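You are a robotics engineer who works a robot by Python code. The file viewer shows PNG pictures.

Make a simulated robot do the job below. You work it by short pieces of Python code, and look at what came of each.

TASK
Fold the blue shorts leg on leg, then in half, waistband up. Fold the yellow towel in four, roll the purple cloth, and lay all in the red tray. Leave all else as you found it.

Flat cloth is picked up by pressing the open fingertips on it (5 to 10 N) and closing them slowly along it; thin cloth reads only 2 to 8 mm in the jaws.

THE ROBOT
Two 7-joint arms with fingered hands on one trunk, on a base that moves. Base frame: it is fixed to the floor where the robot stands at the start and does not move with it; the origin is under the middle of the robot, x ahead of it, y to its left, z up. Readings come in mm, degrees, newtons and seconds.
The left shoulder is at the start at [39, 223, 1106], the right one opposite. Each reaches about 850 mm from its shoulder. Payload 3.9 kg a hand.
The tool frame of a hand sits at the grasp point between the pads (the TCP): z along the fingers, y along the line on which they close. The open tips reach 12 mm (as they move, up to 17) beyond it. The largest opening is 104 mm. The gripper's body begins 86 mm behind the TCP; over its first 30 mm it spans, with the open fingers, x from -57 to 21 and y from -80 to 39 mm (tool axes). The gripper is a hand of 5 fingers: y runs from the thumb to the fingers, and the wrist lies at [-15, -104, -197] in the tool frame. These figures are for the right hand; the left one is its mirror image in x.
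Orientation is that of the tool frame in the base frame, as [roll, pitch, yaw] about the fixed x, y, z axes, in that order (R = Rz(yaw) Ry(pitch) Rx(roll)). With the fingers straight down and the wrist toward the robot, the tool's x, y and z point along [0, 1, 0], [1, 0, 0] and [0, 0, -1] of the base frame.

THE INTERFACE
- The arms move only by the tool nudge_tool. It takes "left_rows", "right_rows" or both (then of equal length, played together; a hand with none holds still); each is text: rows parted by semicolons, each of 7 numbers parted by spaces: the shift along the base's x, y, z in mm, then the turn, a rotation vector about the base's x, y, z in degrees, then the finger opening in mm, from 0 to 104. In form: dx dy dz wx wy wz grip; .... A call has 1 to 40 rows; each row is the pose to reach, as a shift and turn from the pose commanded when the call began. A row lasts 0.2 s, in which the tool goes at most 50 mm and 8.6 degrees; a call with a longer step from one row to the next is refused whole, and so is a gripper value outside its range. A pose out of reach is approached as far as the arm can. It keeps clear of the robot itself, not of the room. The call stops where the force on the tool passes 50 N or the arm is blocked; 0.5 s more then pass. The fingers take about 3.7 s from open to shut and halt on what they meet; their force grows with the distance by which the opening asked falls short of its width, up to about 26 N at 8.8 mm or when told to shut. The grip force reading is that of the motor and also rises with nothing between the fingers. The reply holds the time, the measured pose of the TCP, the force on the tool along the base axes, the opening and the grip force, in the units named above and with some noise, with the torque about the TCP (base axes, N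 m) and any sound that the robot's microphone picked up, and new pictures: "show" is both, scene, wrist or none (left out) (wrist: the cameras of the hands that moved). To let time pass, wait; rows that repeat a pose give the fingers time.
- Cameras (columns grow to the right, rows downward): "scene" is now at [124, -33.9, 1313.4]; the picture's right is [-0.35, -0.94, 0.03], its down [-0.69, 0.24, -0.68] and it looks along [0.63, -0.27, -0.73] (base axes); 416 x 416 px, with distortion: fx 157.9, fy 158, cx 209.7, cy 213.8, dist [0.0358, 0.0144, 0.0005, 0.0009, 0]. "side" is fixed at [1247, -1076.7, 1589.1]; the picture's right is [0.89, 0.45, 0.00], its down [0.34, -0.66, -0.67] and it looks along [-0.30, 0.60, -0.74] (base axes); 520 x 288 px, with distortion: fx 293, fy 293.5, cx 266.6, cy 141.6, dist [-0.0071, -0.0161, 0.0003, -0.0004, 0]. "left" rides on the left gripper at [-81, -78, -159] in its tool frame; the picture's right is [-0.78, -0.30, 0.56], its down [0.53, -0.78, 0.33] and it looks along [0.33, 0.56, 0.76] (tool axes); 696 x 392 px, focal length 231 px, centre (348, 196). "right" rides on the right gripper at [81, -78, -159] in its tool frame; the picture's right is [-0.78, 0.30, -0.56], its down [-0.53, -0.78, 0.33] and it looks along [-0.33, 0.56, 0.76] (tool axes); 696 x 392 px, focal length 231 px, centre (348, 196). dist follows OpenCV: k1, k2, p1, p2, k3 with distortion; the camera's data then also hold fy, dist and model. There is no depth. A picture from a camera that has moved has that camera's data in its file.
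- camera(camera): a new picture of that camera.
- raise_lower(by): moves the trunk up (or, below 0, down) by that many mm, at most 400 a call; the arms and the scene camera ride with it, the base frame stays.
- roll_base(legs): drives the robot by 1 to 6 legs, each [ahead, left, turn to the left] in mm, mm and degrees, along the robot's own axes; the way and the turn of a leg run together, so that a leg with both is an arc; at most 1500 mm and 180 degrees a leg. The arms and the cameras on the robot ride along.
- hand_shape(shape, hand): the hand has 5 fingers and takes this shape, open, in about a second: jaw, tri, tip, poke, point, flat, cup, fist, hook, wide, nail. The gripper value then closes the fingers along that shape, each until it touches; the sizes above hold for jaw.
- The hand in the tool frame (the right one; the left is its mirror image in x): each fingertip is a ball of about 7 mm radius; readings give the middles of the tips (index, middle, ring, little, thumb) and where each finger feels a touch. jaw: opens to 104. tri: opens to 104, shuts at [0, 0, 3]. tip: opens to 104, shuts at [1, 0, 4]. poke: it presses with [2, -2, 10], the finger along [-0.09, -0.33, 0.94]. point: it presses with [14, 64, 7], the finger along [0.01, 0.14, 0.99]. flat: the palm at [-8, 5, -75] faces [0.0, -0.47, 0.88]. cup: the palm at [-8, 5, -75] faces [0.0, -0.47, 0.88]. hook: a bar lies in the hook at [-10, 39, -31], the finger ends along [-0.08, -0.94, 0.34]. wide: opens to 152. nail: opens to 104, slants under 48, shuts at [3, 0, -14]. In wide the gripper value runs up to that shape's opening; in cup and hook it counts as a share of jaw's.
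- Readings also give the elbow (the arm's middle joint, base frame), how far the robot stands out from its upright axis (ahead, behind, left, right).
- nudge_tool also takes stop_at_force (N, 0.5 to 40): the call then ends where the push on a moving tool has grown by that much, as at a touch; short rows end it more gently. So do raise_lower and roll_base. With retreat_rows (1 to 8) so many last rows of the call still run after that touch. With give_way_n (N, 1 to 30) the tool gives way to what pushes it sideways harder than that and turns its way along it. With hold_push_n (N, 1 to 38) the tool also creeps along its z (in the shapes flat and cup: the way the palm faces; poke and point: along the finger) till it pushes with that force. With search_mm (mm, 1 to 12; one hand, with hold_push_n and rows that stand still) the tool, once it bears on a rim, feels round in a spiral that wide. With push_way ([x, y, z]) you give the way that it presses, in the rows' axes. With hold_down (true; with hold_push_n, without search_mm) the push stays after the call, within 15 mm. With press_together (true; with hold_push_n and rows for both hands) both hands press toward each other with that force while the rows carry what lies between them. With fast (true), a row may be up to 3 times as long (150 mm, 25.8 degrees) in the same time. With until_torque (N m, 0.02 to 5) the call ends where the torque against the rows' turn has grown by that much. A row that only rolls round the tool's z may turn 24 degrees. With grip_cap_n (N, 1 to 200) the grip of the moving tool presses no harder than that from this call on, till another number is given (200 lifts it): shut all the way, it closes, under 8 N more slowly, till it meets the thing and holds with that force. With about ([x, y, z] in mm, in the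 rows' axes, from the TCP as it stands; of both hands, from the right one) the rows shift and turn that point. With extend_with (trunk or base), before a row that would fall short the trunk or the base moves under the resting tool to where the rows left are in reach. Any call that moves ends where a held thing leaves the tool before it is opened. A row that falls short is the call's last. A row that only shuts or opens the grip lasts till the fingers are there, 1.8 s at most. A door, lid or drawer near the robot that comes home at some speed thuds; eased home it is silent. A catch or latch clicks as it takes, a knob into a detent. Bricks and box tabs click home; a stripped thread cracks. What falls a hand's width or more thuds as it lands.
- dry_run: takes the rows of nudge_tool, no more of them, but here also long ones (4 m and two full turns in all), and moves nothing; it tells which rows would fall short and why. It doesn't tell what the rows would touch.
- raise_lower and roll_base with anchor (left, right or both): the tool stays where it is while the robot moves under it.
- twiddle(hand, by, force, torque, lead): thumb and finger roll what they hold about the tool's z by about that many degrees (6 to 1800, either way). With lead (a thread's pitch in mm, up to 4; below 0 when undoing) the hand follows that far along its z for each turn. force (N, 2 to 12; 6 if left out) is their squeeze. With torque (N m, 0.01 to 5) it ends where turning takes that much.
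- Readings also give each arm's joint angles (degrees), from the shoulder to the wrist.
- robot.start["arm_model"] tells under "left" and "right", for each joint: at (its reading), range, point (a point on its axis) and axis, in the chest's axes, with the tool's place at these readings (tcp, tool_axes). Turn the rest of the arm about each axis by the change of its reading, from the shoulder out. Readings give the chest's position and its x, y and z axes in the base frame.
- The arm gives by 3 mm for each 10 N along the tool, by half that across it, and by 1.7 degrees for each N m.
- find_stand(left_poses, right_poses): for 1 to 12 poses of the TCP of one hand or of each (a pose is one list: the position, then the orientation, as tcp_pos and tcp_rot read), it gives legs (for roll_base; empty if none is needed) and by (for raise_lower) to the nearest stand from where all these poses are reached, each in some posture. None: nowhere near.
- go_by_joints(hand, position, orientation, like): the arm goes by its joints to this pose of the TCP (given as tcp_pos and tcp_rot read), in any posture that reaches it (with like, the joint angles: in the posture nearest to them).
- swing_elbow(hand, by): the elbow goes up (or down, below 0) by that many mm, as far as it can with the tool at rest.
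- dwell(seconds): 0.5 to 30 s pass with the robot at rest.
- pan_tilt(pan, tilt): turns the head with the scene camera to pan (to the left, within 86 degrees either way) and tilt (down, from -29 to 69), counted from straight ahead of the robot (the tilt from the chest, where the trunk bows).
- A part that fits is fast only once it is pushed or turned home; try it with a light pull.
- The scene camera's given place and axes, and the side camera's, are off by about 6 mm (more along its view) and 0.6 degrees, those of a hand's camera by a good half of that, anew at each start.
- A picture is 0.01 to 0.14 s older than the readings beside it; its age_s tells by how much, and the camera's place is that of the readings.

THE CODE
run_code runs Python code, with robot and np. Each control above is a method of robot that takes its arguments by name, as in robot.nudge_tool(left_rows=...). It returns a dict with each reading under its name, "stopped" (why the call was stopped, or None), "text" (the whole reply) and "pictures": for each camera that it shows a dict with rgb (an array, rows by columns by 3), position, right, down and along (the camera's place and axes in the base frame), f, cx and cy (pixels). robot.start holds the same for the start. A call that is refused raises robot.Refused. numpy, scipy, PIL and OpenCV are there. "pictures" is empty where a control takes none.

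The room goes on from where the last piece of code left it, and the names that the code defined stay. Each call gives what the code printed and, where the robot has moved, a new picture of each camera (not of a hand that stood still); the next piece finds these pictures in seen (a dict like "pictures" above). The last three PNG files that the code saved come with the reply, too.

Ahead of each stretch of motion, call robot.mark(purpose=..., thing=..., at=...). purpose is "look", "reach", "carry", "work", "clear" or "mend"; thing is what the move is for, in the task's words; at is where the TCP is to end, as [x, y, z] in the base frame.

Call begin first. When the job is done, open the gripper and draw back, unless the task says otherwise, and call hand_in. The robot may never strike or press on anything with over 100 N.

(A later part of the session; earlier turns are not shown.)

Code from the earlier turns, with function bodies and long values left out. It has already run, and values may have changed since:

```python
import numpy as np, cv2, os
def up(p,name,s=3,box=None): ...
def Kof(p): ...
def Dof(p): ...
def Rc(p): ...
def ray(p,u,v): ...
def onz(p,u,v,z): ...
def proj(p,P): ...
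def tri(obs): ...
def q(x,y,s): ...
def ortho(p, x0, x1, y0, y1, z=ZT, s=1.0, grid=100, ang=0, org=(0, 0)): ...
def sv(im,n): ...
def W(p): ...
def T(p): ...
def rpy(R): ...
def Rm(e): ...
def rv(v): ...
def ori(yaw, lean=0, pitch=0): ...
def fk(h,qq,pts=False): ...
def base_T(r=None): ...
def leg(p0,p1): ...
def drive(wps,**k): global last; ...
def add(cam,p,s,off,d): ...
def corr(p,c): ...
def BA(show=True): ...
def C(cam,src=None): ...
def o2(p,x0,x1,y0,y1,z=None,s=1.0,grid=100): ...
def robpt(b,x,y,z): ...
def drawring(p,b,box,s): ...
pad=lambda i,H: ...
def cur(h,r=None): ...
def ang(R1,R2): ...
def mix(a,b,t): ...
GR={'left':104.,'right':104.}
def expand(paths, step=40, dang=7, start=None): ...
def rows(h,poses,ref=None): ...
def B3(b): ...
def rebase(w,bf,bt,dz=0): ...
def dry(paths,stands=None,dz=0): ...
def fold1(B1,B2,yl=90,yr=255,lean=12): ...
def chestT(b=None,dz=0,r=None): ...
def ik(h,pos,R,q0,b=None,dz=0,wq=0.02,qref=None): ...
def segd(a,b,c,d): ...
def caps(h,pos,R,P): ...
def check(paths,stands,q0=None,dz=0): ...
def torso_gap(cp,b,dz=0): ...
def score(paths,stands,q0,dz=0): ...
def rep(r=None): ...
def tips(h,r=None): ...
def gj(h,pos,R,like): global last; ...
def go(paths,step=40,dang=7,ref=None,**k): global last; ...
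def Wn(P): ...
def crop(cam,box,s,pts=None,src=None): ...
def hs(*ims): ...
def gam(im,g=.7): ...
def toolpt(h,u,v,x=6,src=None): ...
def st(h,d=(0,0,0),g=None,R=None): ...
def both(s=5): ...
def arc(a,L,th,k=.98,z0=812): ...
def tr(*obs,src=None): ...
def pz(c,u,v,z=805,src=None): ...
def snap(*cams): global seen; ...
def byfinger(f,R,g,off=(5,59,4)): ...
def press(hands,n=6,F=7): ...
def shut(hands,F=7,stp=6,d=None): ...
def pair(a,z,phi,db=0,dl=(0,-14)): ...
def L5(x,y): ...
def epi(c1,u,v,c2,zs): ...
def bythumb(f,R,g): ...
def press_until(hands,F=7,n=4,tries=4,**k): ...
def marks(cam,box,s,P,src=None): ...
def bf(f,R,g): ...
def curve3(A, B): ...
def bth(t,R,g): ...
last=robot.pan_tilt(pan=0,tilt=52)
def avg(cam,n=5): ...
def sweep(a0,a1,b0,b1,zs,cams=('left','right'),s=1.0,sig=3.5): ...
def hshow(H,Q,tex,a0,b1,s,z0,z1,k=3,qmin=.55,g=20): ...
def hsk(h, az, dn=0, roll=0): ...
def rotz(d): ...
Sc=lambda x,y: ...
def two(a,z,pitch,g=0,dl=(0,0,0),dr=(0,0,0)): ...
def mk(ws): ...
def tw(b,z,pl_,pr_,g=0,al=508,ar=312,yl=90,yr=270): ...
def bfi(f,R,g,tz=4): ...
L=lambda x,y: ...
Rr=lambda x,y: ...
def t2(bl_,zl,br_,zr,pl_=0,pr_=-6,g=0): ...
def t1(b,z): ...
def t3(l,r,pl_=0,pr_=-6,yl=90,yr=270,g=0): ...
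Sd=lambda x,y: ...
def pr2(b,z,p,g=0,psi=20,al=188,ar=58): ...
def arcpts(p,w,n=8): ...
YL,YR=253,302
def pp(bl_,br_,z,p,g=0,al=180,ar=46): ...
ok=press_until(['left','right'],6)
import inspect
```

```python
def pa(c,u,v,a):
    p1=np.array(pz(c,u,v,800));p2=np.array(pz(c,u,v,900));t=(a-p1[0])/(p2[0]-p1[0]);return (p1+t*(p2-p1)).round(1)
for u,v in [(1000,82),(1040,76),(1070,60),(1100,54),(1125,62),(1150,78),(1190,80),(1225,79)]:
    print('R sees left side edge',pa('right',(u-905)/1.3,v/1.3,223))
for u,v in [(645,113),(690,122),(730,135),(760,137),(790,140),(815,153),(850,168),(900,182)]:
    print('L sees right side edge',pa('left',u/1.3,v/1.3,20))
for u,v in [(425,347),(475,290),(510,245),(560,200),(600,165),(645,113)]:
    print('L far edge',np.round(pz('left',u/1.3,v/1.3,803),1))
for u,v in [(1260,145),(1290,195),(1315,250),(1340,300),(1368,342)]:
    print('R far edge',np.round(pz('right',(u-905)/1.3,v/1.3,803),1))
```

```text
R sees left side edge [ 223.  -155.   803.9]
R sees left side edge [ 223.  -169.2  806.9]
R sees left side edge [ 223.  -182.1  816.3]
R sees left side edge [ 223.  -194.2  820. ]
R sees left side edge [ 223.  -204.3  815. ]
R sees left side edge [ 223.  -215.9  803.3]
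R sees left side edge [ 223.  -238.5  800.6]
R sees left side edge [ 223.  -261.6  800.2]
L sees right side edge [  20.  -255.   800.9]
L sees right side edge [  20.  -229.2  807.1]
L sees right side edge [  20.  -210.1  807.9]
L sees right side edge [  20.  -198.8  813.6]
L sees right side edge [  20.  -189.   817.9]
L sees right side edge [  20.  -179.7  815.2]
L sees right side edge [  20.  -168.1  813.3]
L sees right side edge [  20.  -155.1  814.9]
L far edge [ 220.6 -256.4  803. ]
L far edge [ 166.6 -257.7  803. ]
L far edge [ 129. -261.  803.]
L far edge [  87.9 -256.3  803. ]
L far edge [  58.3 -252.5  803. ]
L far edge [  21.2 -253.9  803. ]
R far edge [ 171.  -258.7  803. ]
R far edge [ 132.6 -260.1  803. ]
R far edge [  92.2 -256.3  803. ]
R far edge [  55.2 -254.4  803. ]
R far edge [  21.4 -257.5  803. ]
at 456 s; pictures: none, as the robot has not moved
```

```python
robot.mark(purpose='mend',thing='purple cloth',at=W([180,-243,813]).tolist())
P=mk([pp(-257,-257,823,2,10),pp(-251,-250,827,0,18),pp(-245,-244,826,-1,26),pp(-243,-242,822,-1,28),pp(-243,-242,817,-1,28)])
go(P);rep()
press_until(['left','right'],7)
rep();print(tips('left'),tips('right'))
```

```text
t 457.3 stopped: None base [119.9 378.2 -88.9] chest z 1215.0
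left [ 179.  -242.6  816.2] y [-0.3  -0.96  0.02] z [-0.01 -0.02 -1.  ] F [0.5 0.3 0.6] w 29.2 gf 0.1 q [61, 16, -74, 62, 40, -50, 35]
right [  45.2 -241.1  814.7] y [ 0.53 -0.85  0.02] z [ 0.01 -0.01 -1.  ] F [0.2 0.3 1.1] w 26.3 gf 0.0 q [72, 23, -94, 63, 67, -35, 19]
  * left joints allow a turn about the tool's z of : [50.0, -70.0]
  * right joints allow a turn about the tool's z of : [100.0, 0.0]
pressed [8.0, 8.1] [[178.5, -242.8, 814.4], [45.3, -241.5, 813.5]] [25.5, 27.0]
t 458.7 stopped: None base [119.9 378.2 -88.9] chest z 1215.0
left [ 178.5 -242.8  814.4] y [-0.3  -0.95  0.02] z [-0.01 -0.02 -1.  ] F [0.3 1.1 8. ] w 25.5 gf 0.0 q [61, 15, -74, 61, 41, -49, 34]
right [  45.3 -241.5  813.5] y [ 0.53 -0.85  0.02] z [ 0.01 -0.01 -1.  ] F [-0.4  0.6  8.1] w 27.0 gf 0.1 q [71, 22, -94, 62, 67, -34, 18]
  * left_mean force : [0.12, 0.85, 5.09]
  * right_mean force : [-0.37, -0.03, 4.72]
  * left joints allow a turn about the tool's z of : [50.0, -70.0]
  * right joints allow a turn about the tool's z of : [100.0, 0.0]
[[ 167.7 -261.   811.2]
 [ 183.5 -266.5  811.5]
 [ 198.7 -272.   814.8]
 [ 212.8 -277.2  827.1]
 [ 185.6 -222.4  811.1]] [[  61.8 -256.6  809.7]
 [  46.9 -264.6  811.1]
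 [  32.6 -274.4  813.8]
 [  21.5 -284.   825.4]
 [  33.6 -223.   809.8]]
at 459 s; pictures: scene, right, left, side
```

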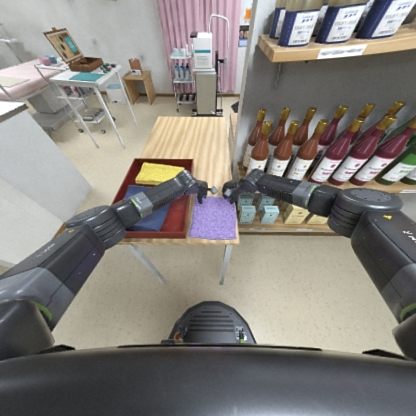

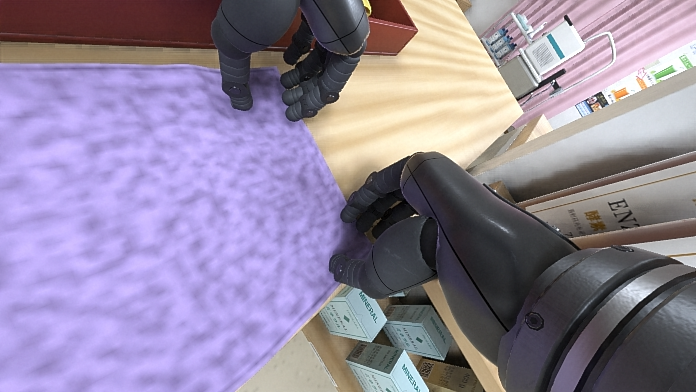

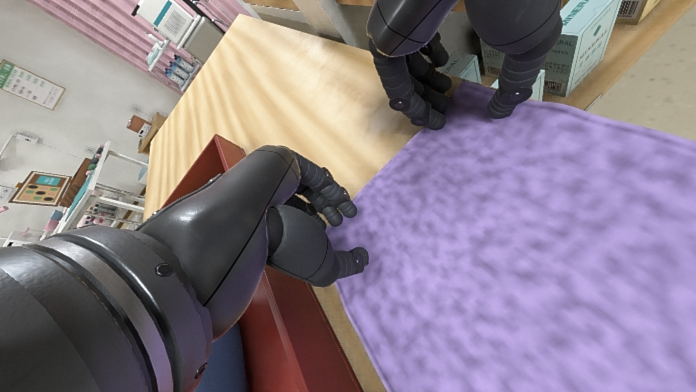

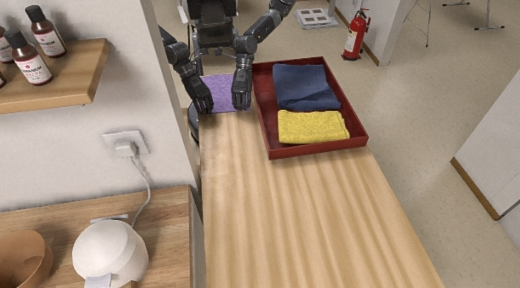

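```python
robot.mark(purpose='reach',thing='purple cloth',at=W([179,-243,813]).tolist())
shut(['left','right'],7,stp=5)
rep();print(tips('left'),tips('right'))
snap('left','right')
sv(hs(crop('left',(240,40,600,340),2.4),crop('right',(160,30,520,330),2.4)),'a.png')
```

```text
t 460.1 stopped: stopped in row 2 (right hand): the held thing left the tool; the commanded pose is now the measured one base [119.9 378.2 -88.9] chest z 1215.0
left [ 177.8 -243.6  813.6] y [-0.3  -0.95  0.02] z [-0.01 -0.02 -1.  ] F [ 0.4 -0.4  2.6] w 14.1 gf 8.0 q [61, 15, -74, 61, 40, -49, 35]
right [  46.6 -242.   813.1] y [ 0.53 -0.85  0.02] z [ 0.01 -0.02 -1.  ] F [-0.2  0.9  5.1] w 17.8 gf 0.0 q [71, 22, -94, 62, 67, -34, 18]
  * left_mean force : [-0.1, -0.35, 4.98]
  * right_mean force : [1.13, 0.15, 3.22]
  * left joints allow a turn about the tool's z of : [50.0, -70.0]
  * right joints allow a turn about the tool's z of : [100.0, 0.0]
  * stopped in row 2 (right hand) : the held thing left the tool; the commanded pose is now the measured one
[[ 168.5 -251.9  811.1]
 [ 183.1 -261.4  810.9]
 [ 201.4 -262.5  813.5]
 [ 214.7 -268.7  825.4]
 [ 178.7 -236.8  812.1]] [[  60.7 -253.   809.6]
 [  45.6 -261.4  809.9]
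 [  32.9 -271.6  813.2]
 [  20.6 -280.9  826.2]
 [  39.  -228.9  810.7]]
at 460 s; pictures: scene, right, left, side, a.png
```

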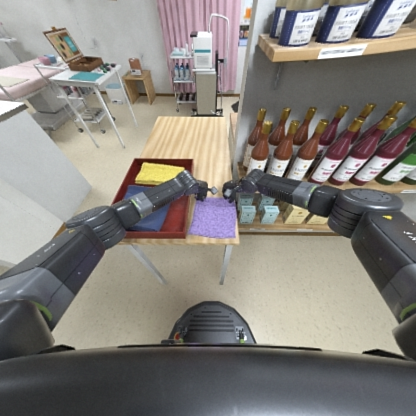

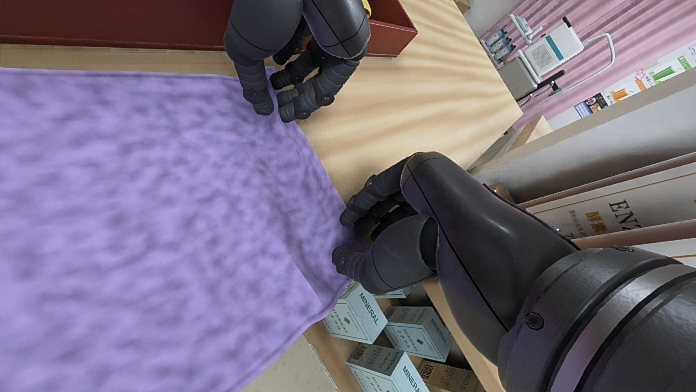

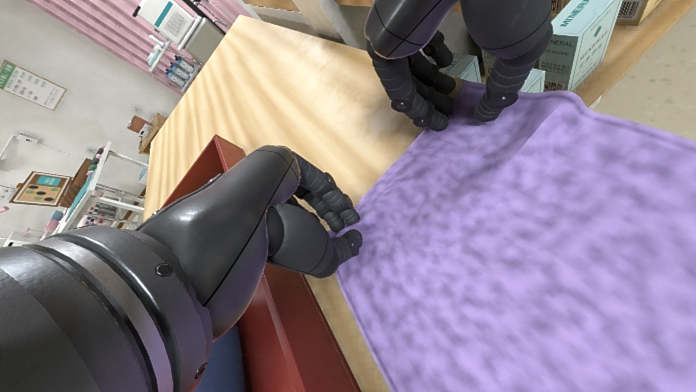

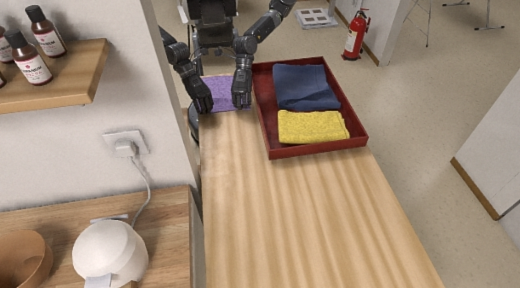

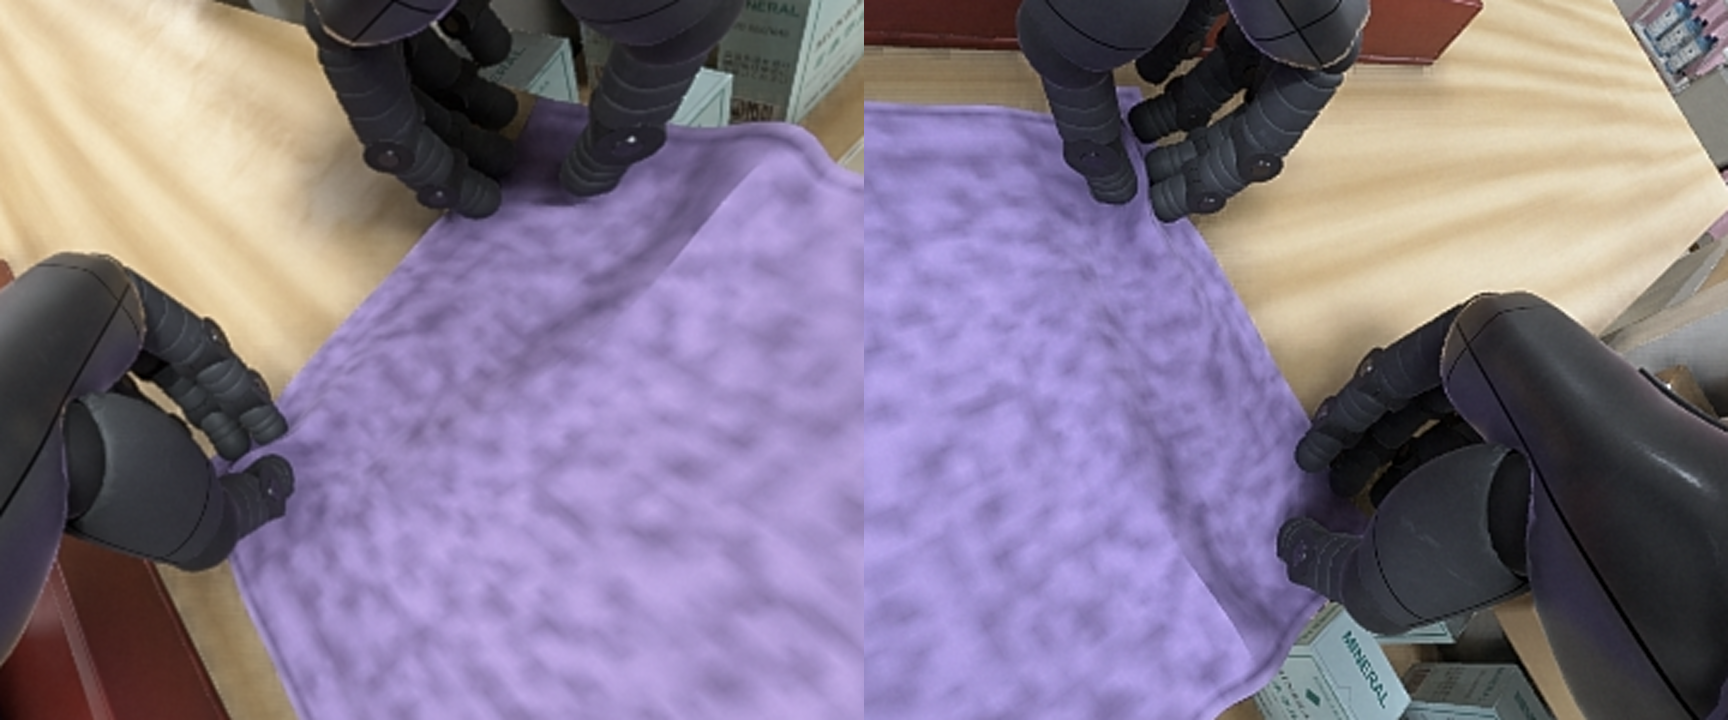

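```python
GR['left']=10;GR['right']=18
Rr=ori(YR,0,-4)
go({'left':[st('left',g=8)]*4,'right':[st('right',g=18,R=Rr)]*4},hold_push_n=8)
rep();print(tips('left'),tips('right'))
if not last['stopped']:
    go({'left':[st('left',g=0)]*6,'right':[st('right',g=g) for g in (14,10,7,0,0,0)]},hold_push_n=8)
    rep();print(tips('left'),tips('right'))
snap('left','right')
sv(hs(crop('left',(240,40,600,340),2.4),crop('right',(160,30,520,330),2.4)),'a.png')
```

```text
t 461.7 stopped: None base [119.9 378.2 -88.9] chest z 1215.0
left [ 177.4 -244.5  813.3] y [-0.3  -0.95  0.03] z [-0.01 -0.03 -1.  ] F [0.8 0.1 8.5] w 8.9 gf 3.8 q [61, 15, -74, 60, 40, -48, 34]
right [  47.4 -242.7  814.2] y [ 0.53 -0.85  0.07] z [ 0.04 -0.06 -1.  ] F [0.5 0.4 9.9] w 18.1 gf 0.1 q [70, 24, -94, 64, 63, -32, 22]
  * left_mean force : [0.36, 0.85, 7.08]
  * right_mean force : [1.24, 0.14, 7.78]
  * left joints allow a turn about the tool's z of : [50.0, -70.0]
  * right joints allow a turn about the tool's z of : [100.0, 0.0]
[[ 168.7 -252.1  810. ]
 [ 184.2 -258.1  810.3]
 [ 201.7 -259.9  813.3]
 [ 216.2 -265.6  825.5]
 [ 178.3 -237.7  811.8]] [[  60.9 -254.7  811. ]
 [  46.4 -262.2  811.9]
 [  33.6 -272.3  815.3]
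 [  21.  -281.   828.4]
 [  38.1 -227.8  809.9]]
t 464.3 stopped: None base [119.9 378.2 -88.9] chest z 1215.0
left [ 174.8 -243.3  814. ] y [-0.3  -0.95  0.03] z [-0.02 -0.03 -1.  ] F [-2.   0.8  7.9] w 1.9 gf 26.4 q [61, 15, -74, 61, 40, -48, 34]
right [  47.4 -242.8  811. ] y [ 0.53 -0.84  0.08] z [ 0.04 -0.06 -1.  ] F [1.6 1.2 8.9] w 4.8 gf 25.8 q [70, 24, -94, 63, 63, -31, 21]
  * left_mean force : [-1.45, 0.35, 8.18]
  * right_mean force : [0.45, 0.83, 6.91]
  * left joints allow a turn about the tool's z of : [50.0, -70.0]
  * right joints allow a turn about the tool's z of : [100.0, 0.0]
[[ 168.3 -251.2  810.7]
 [ 182.6 -255.5  810.9]
 [ 200.3 -254.6  813.8]
 [ 213.2 -260.3  826.1]
 [ 178.7 -242.3  813.5]] [[  57.2 -246.8  808.7]
 [  42.6 -257.   807.5]
 [  26.7 -261.7  810.9]
 [  14.4 -270.8  823.6]
 [  49.7 -243.4  813.4]]
at 464 s; pictures: scene, right, left, side, a.png
```

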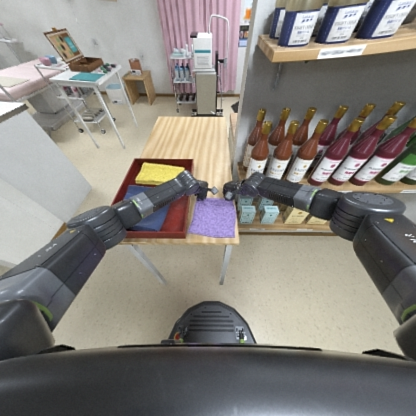

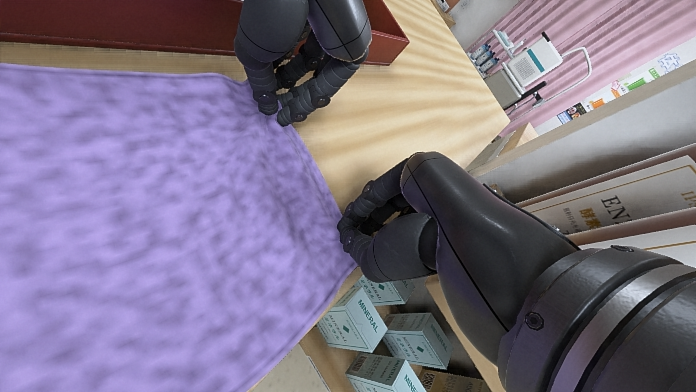

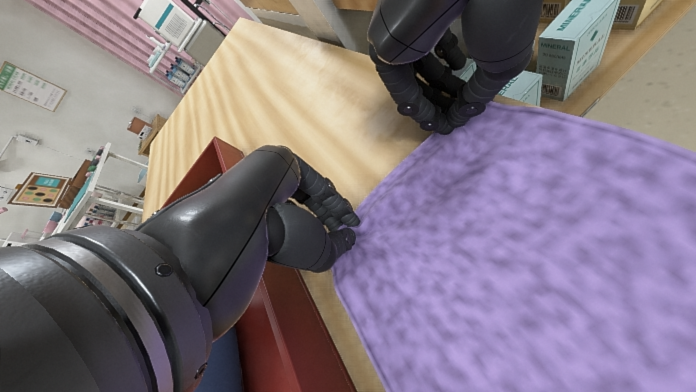

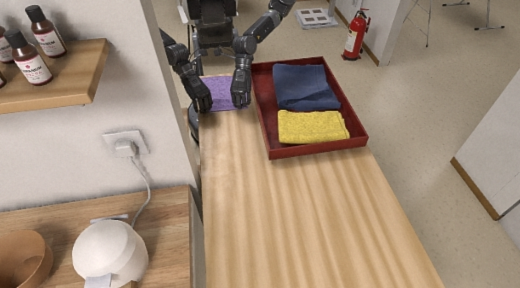

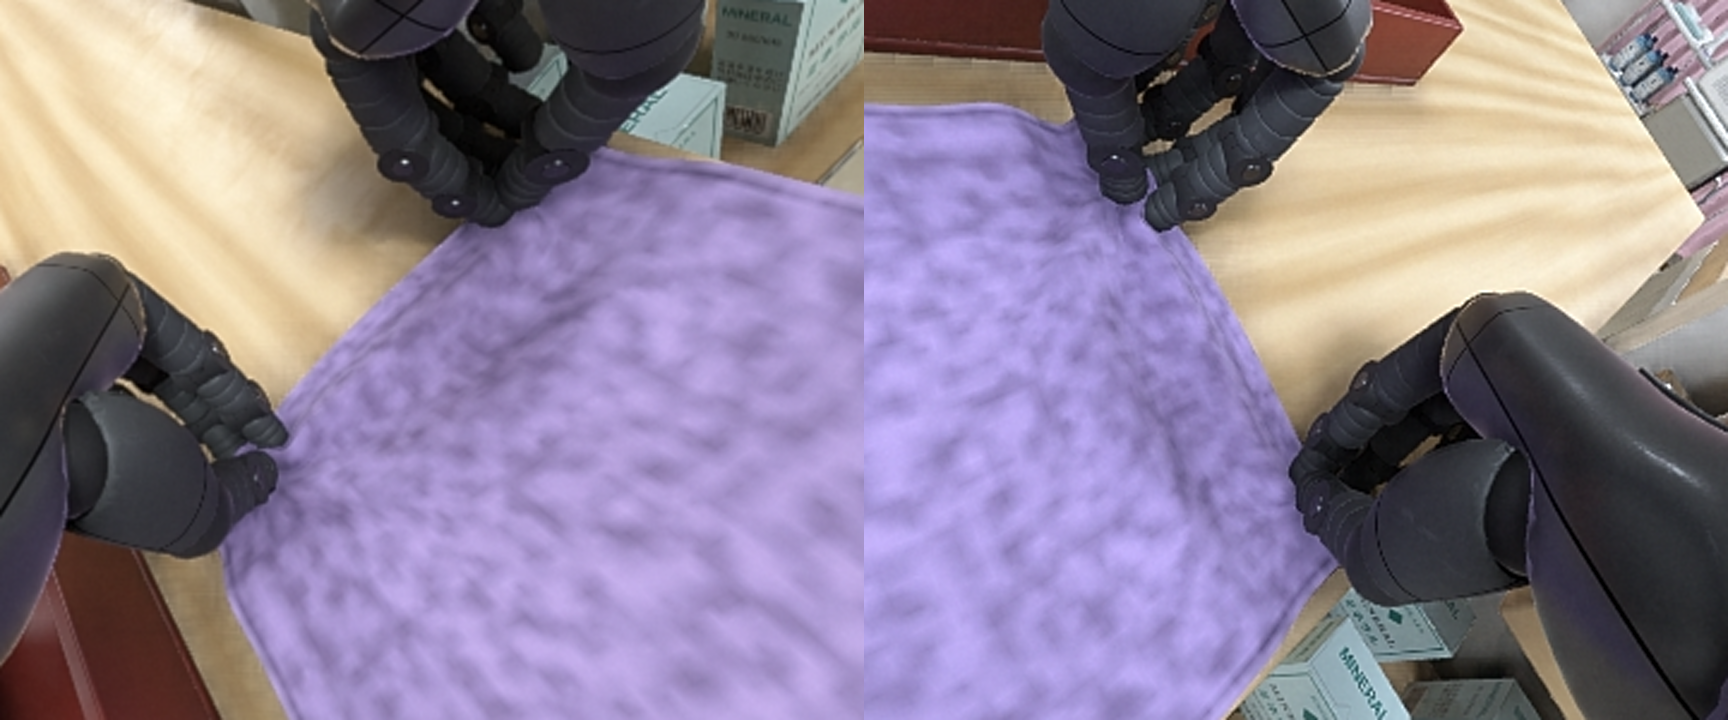

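```python
robot.mark(purpose='work',thing='purple cloth',at=W([176,-232,840]).tolist())
GR['left']=GR['right']=0
go(mk([pp(-243,-243,821,-3,0,176,47),pp(-240,-240,830,-6,0,176,47),pp(-233,-233,839,-10,0,176,47)]))
rep();print(tips('left'),tips('right'))
snap('left','right')
sv(hs(crop('left',(240,40,600,340),2.4),crop('right',(160,30,520,330),2.4)),'a.png')
```

```text
t 465.4 stopped: None base [119.9 378.2 -88.9] chest z 1214.9
left [ 178.7 -233.6  834.1] y [-0.29 -0.94  0.17] z [-0.04 -0.16 -0.99] F [-0.4 -0.6 -0.1] w 1.5 gf 26.4 q [57, 21, -72, 74, 28, -48, 45]
right [  45.5 -232.5  833.3] y [ 0.52 -0.84  0.16] z [ 0.09 -0.14 -0.99] F [ 0.6  0.2 -0.1] w 2.6 gf 26.0 q [69, 29, -91, 74, 51, -30, 32]
  * left joints allow a turn about the tool's z of : [30.0, -100.0]
  * right joints allow a turn about the tool's z of : [120.0, -10.0]
[[ 172.2 -242.   832.1]
 [ 187.1 -245.8  832.2]
 [ 204.4 -244.7  834.7]
 [ 217.7 -248.6  847.2]
 [ 182.6 -232.7  833.4]] [[  56.8 -237.1  831.3]
 [  41.9 -245.9  830.5]
 [  23.2 -250.3  833.6]
 [  11.3 -258.4  846.1]
 [  48.2 -233.7  835.1]]
at 466 s; pictures: scene, right, left, side, a.png
```

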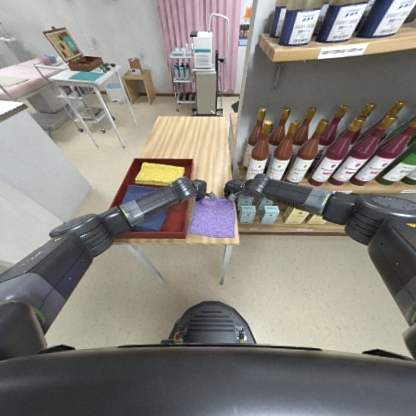

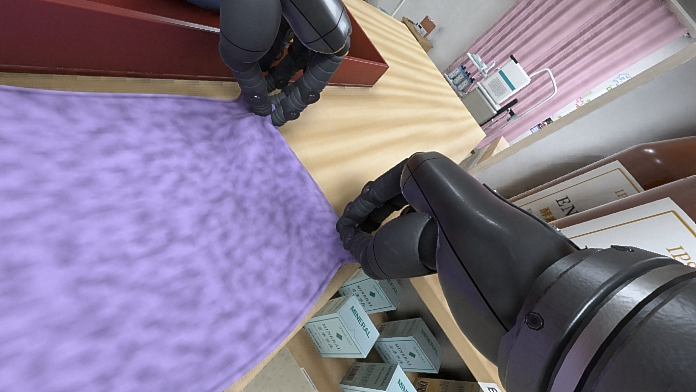

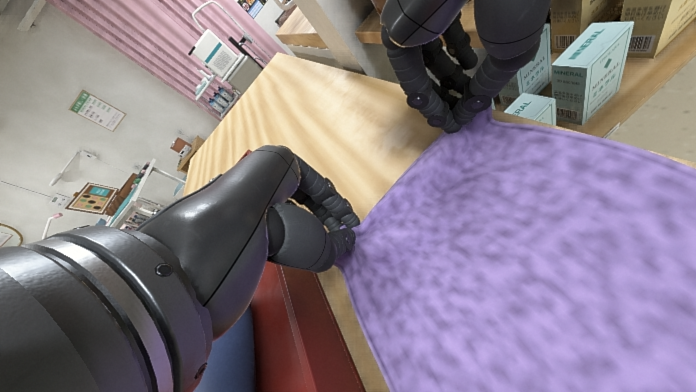

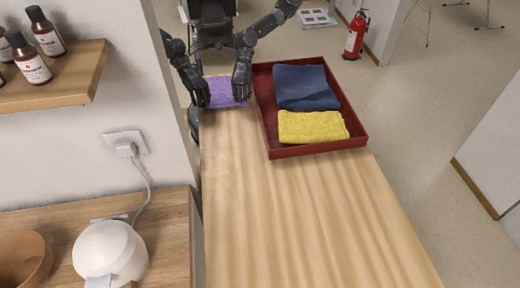

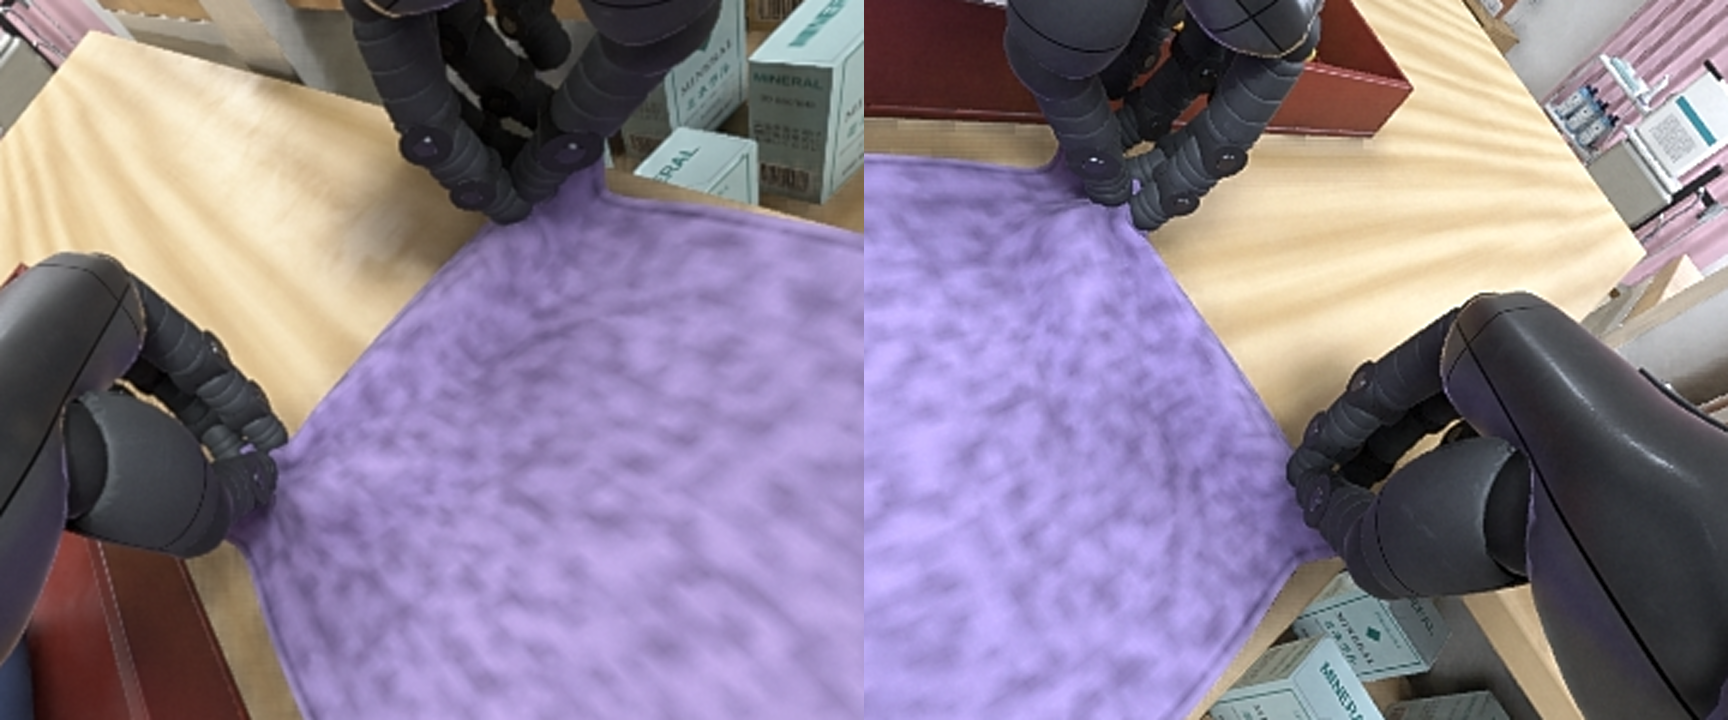

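```python
avg('side',5)
sv(crop('side',(160,50,280,140),10),'a.png')
```

```text
at 466 s; pictures: a.png
```

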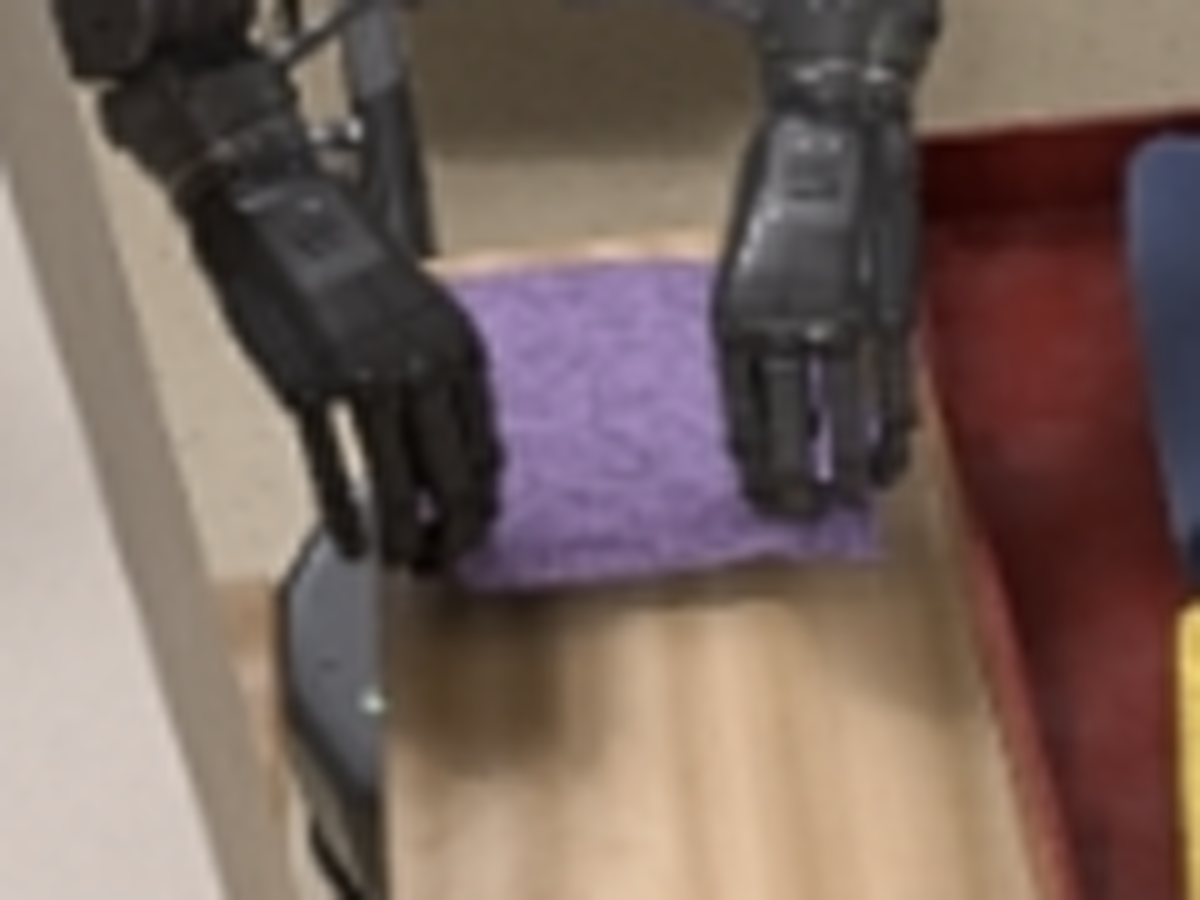

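```python
avg('left',4);avg('right',4)
H,Q,tex=sweep(0,240,-280,-120,np.arange(798,845,1.0),s=1.0,sig=5)
sv(hshow(H,Q,tex,0,-120,1.0,798,840,k=4,qmin=.45,g=10),'a.png')
```

```text
at 466 s; pictures: a.png
```

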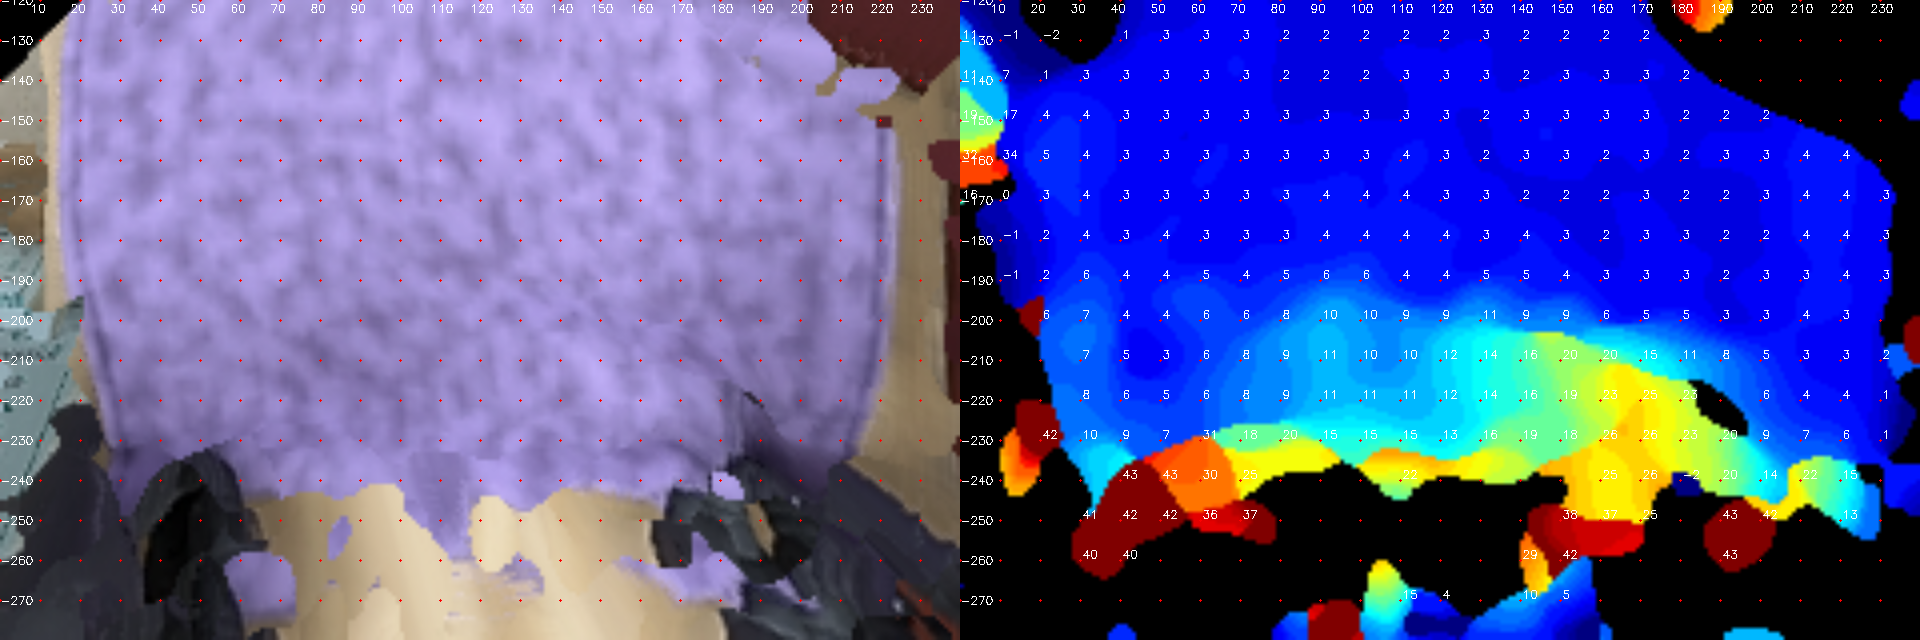

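```python
robot.mark(purpose='work',thing='purple cloth',at=W([179,-178,826]).tolist())
P=mk([pp(-227,-227,845,-15,0,179,45),pp(-215,-215,853,-22,0,179,44),pp(-200,-200,850,-28,0,179,44),pp(-187,-187,840,-33,0,179,44),pp(-178,-178,828,-36,0,179,44)])
print(dry(P))
go(P,stop_at_force=8);rep();print(tips('left'),tips('right'))
avg('left',3);avg('right',3);avg('side',4)
sv(hs(crop('left',(240,40,696,392),2),crop('right',(60,30,516,382),2)),'a.png')
sv(crop('side',(160,50,280,140),8),'b.png')
```

```text
every row is in reach
t 469.9 stopped: None base [119.9 378.2 -88.9] chest z 1215.3
left [ 179.5 -177.1  827.9] y [-0.24 -0.77  0.59] z [-0.17 -0.56 -0.81] F [-0.8 -0.   1.5] w 1.5 gf 26.0 q [32, 27, -61, 92, -26, -36, 72]
right [  45.1 -177.9  827.8] y [ 0.43 -0.69  0.58] z [ 0.31 -0.5  -0.81] F [0.9 0.3 0. ] w 0.0 gf 26.2 q [32, 35, -57, 90, -7, -16, 55]
  * left joints allow a turn about the tool's z of : [320.0, -80.0]
  * right joints allow a turn about the tool's z of : [90.0, -290.0]
[[ 173.1 -185.3  830.5]
 [ 188.  -191.1  830.3]
 [ 205.4 -187.8  829.8]
 [ 220.3 -186.4  840.9]
 [ 183.3 -176.8  826.4]] [[  54.1 -185.   829.1]
 [  41.5 -193.   828.4]
 [  22.1 -194.1  828.9]
 [   6.2 -197.5  840.8]
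 [  48.  -178.8  831.4]]
at 470 s; pictures: scene, right, left, side, a.png, b.png
```

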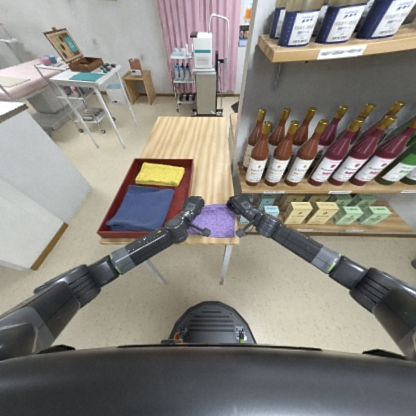

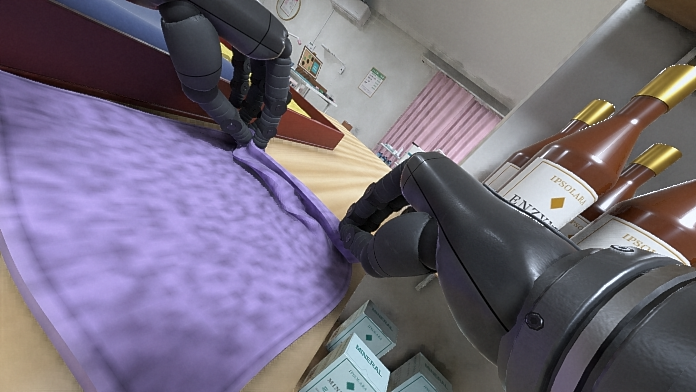

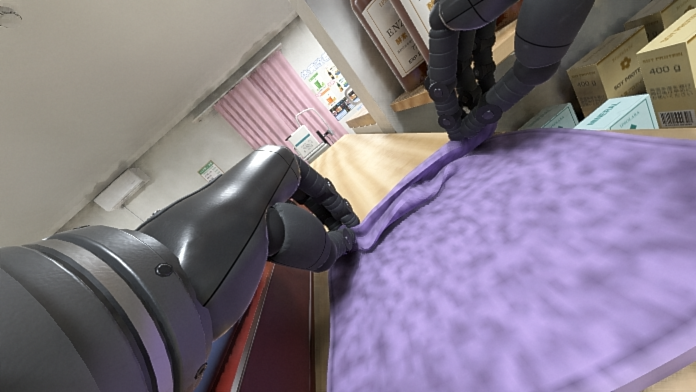

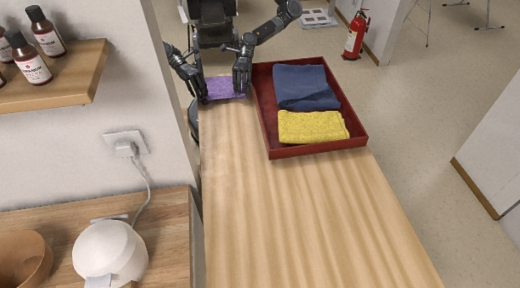

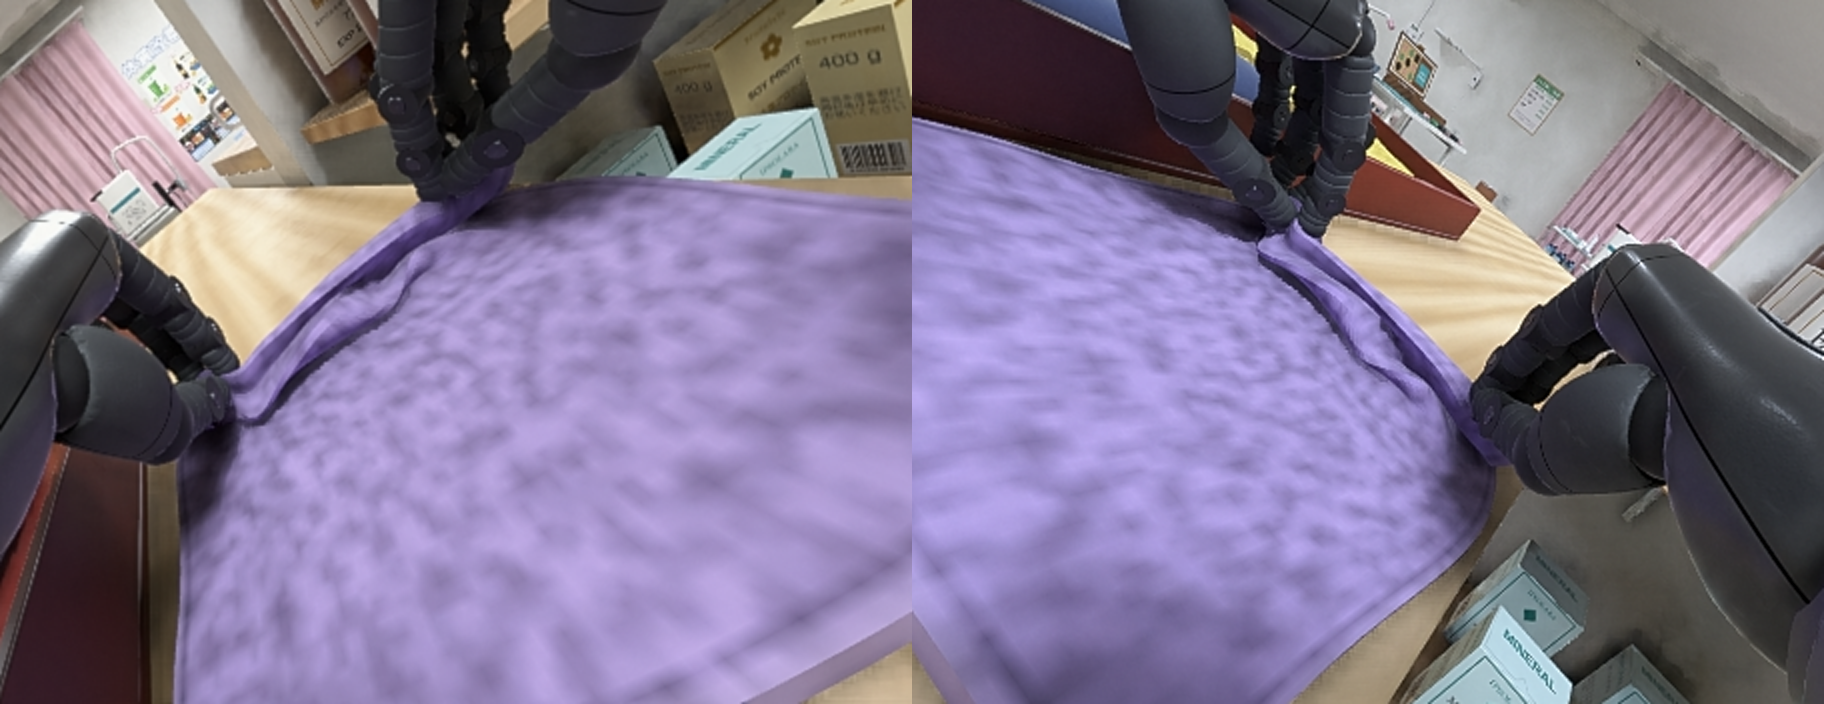

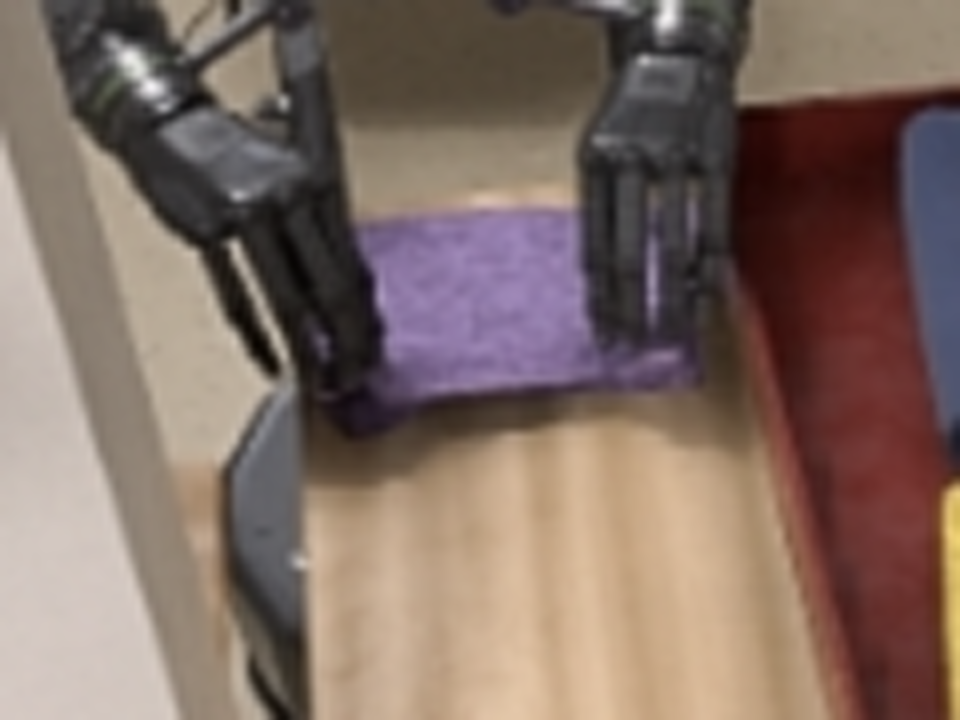

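```python
avg('scene',5)
H,Q,tex=sweep(0,240,-230,-60,np.arange(798,845,1.0),s=1.0,sig=4)
sv(hshow(H,Q,tex,0,-60,1.0,798,840,k=4,qmin=.45,g=10),'a.png')
sv(hs(o2(C('side'),-20,260,-280,30,803,2.5,50),o2(C('scene'),-20,260,-280,30,803,2.5,50)),'b.png')
sv(hs(gam(crop('left',(300,100,540,280),4),0.75),gam(crop('right',(190,110,400,290),4),0.75)),'c.png')
```

```text
at 470 s; pictures: a.png, b.png, c.png
```

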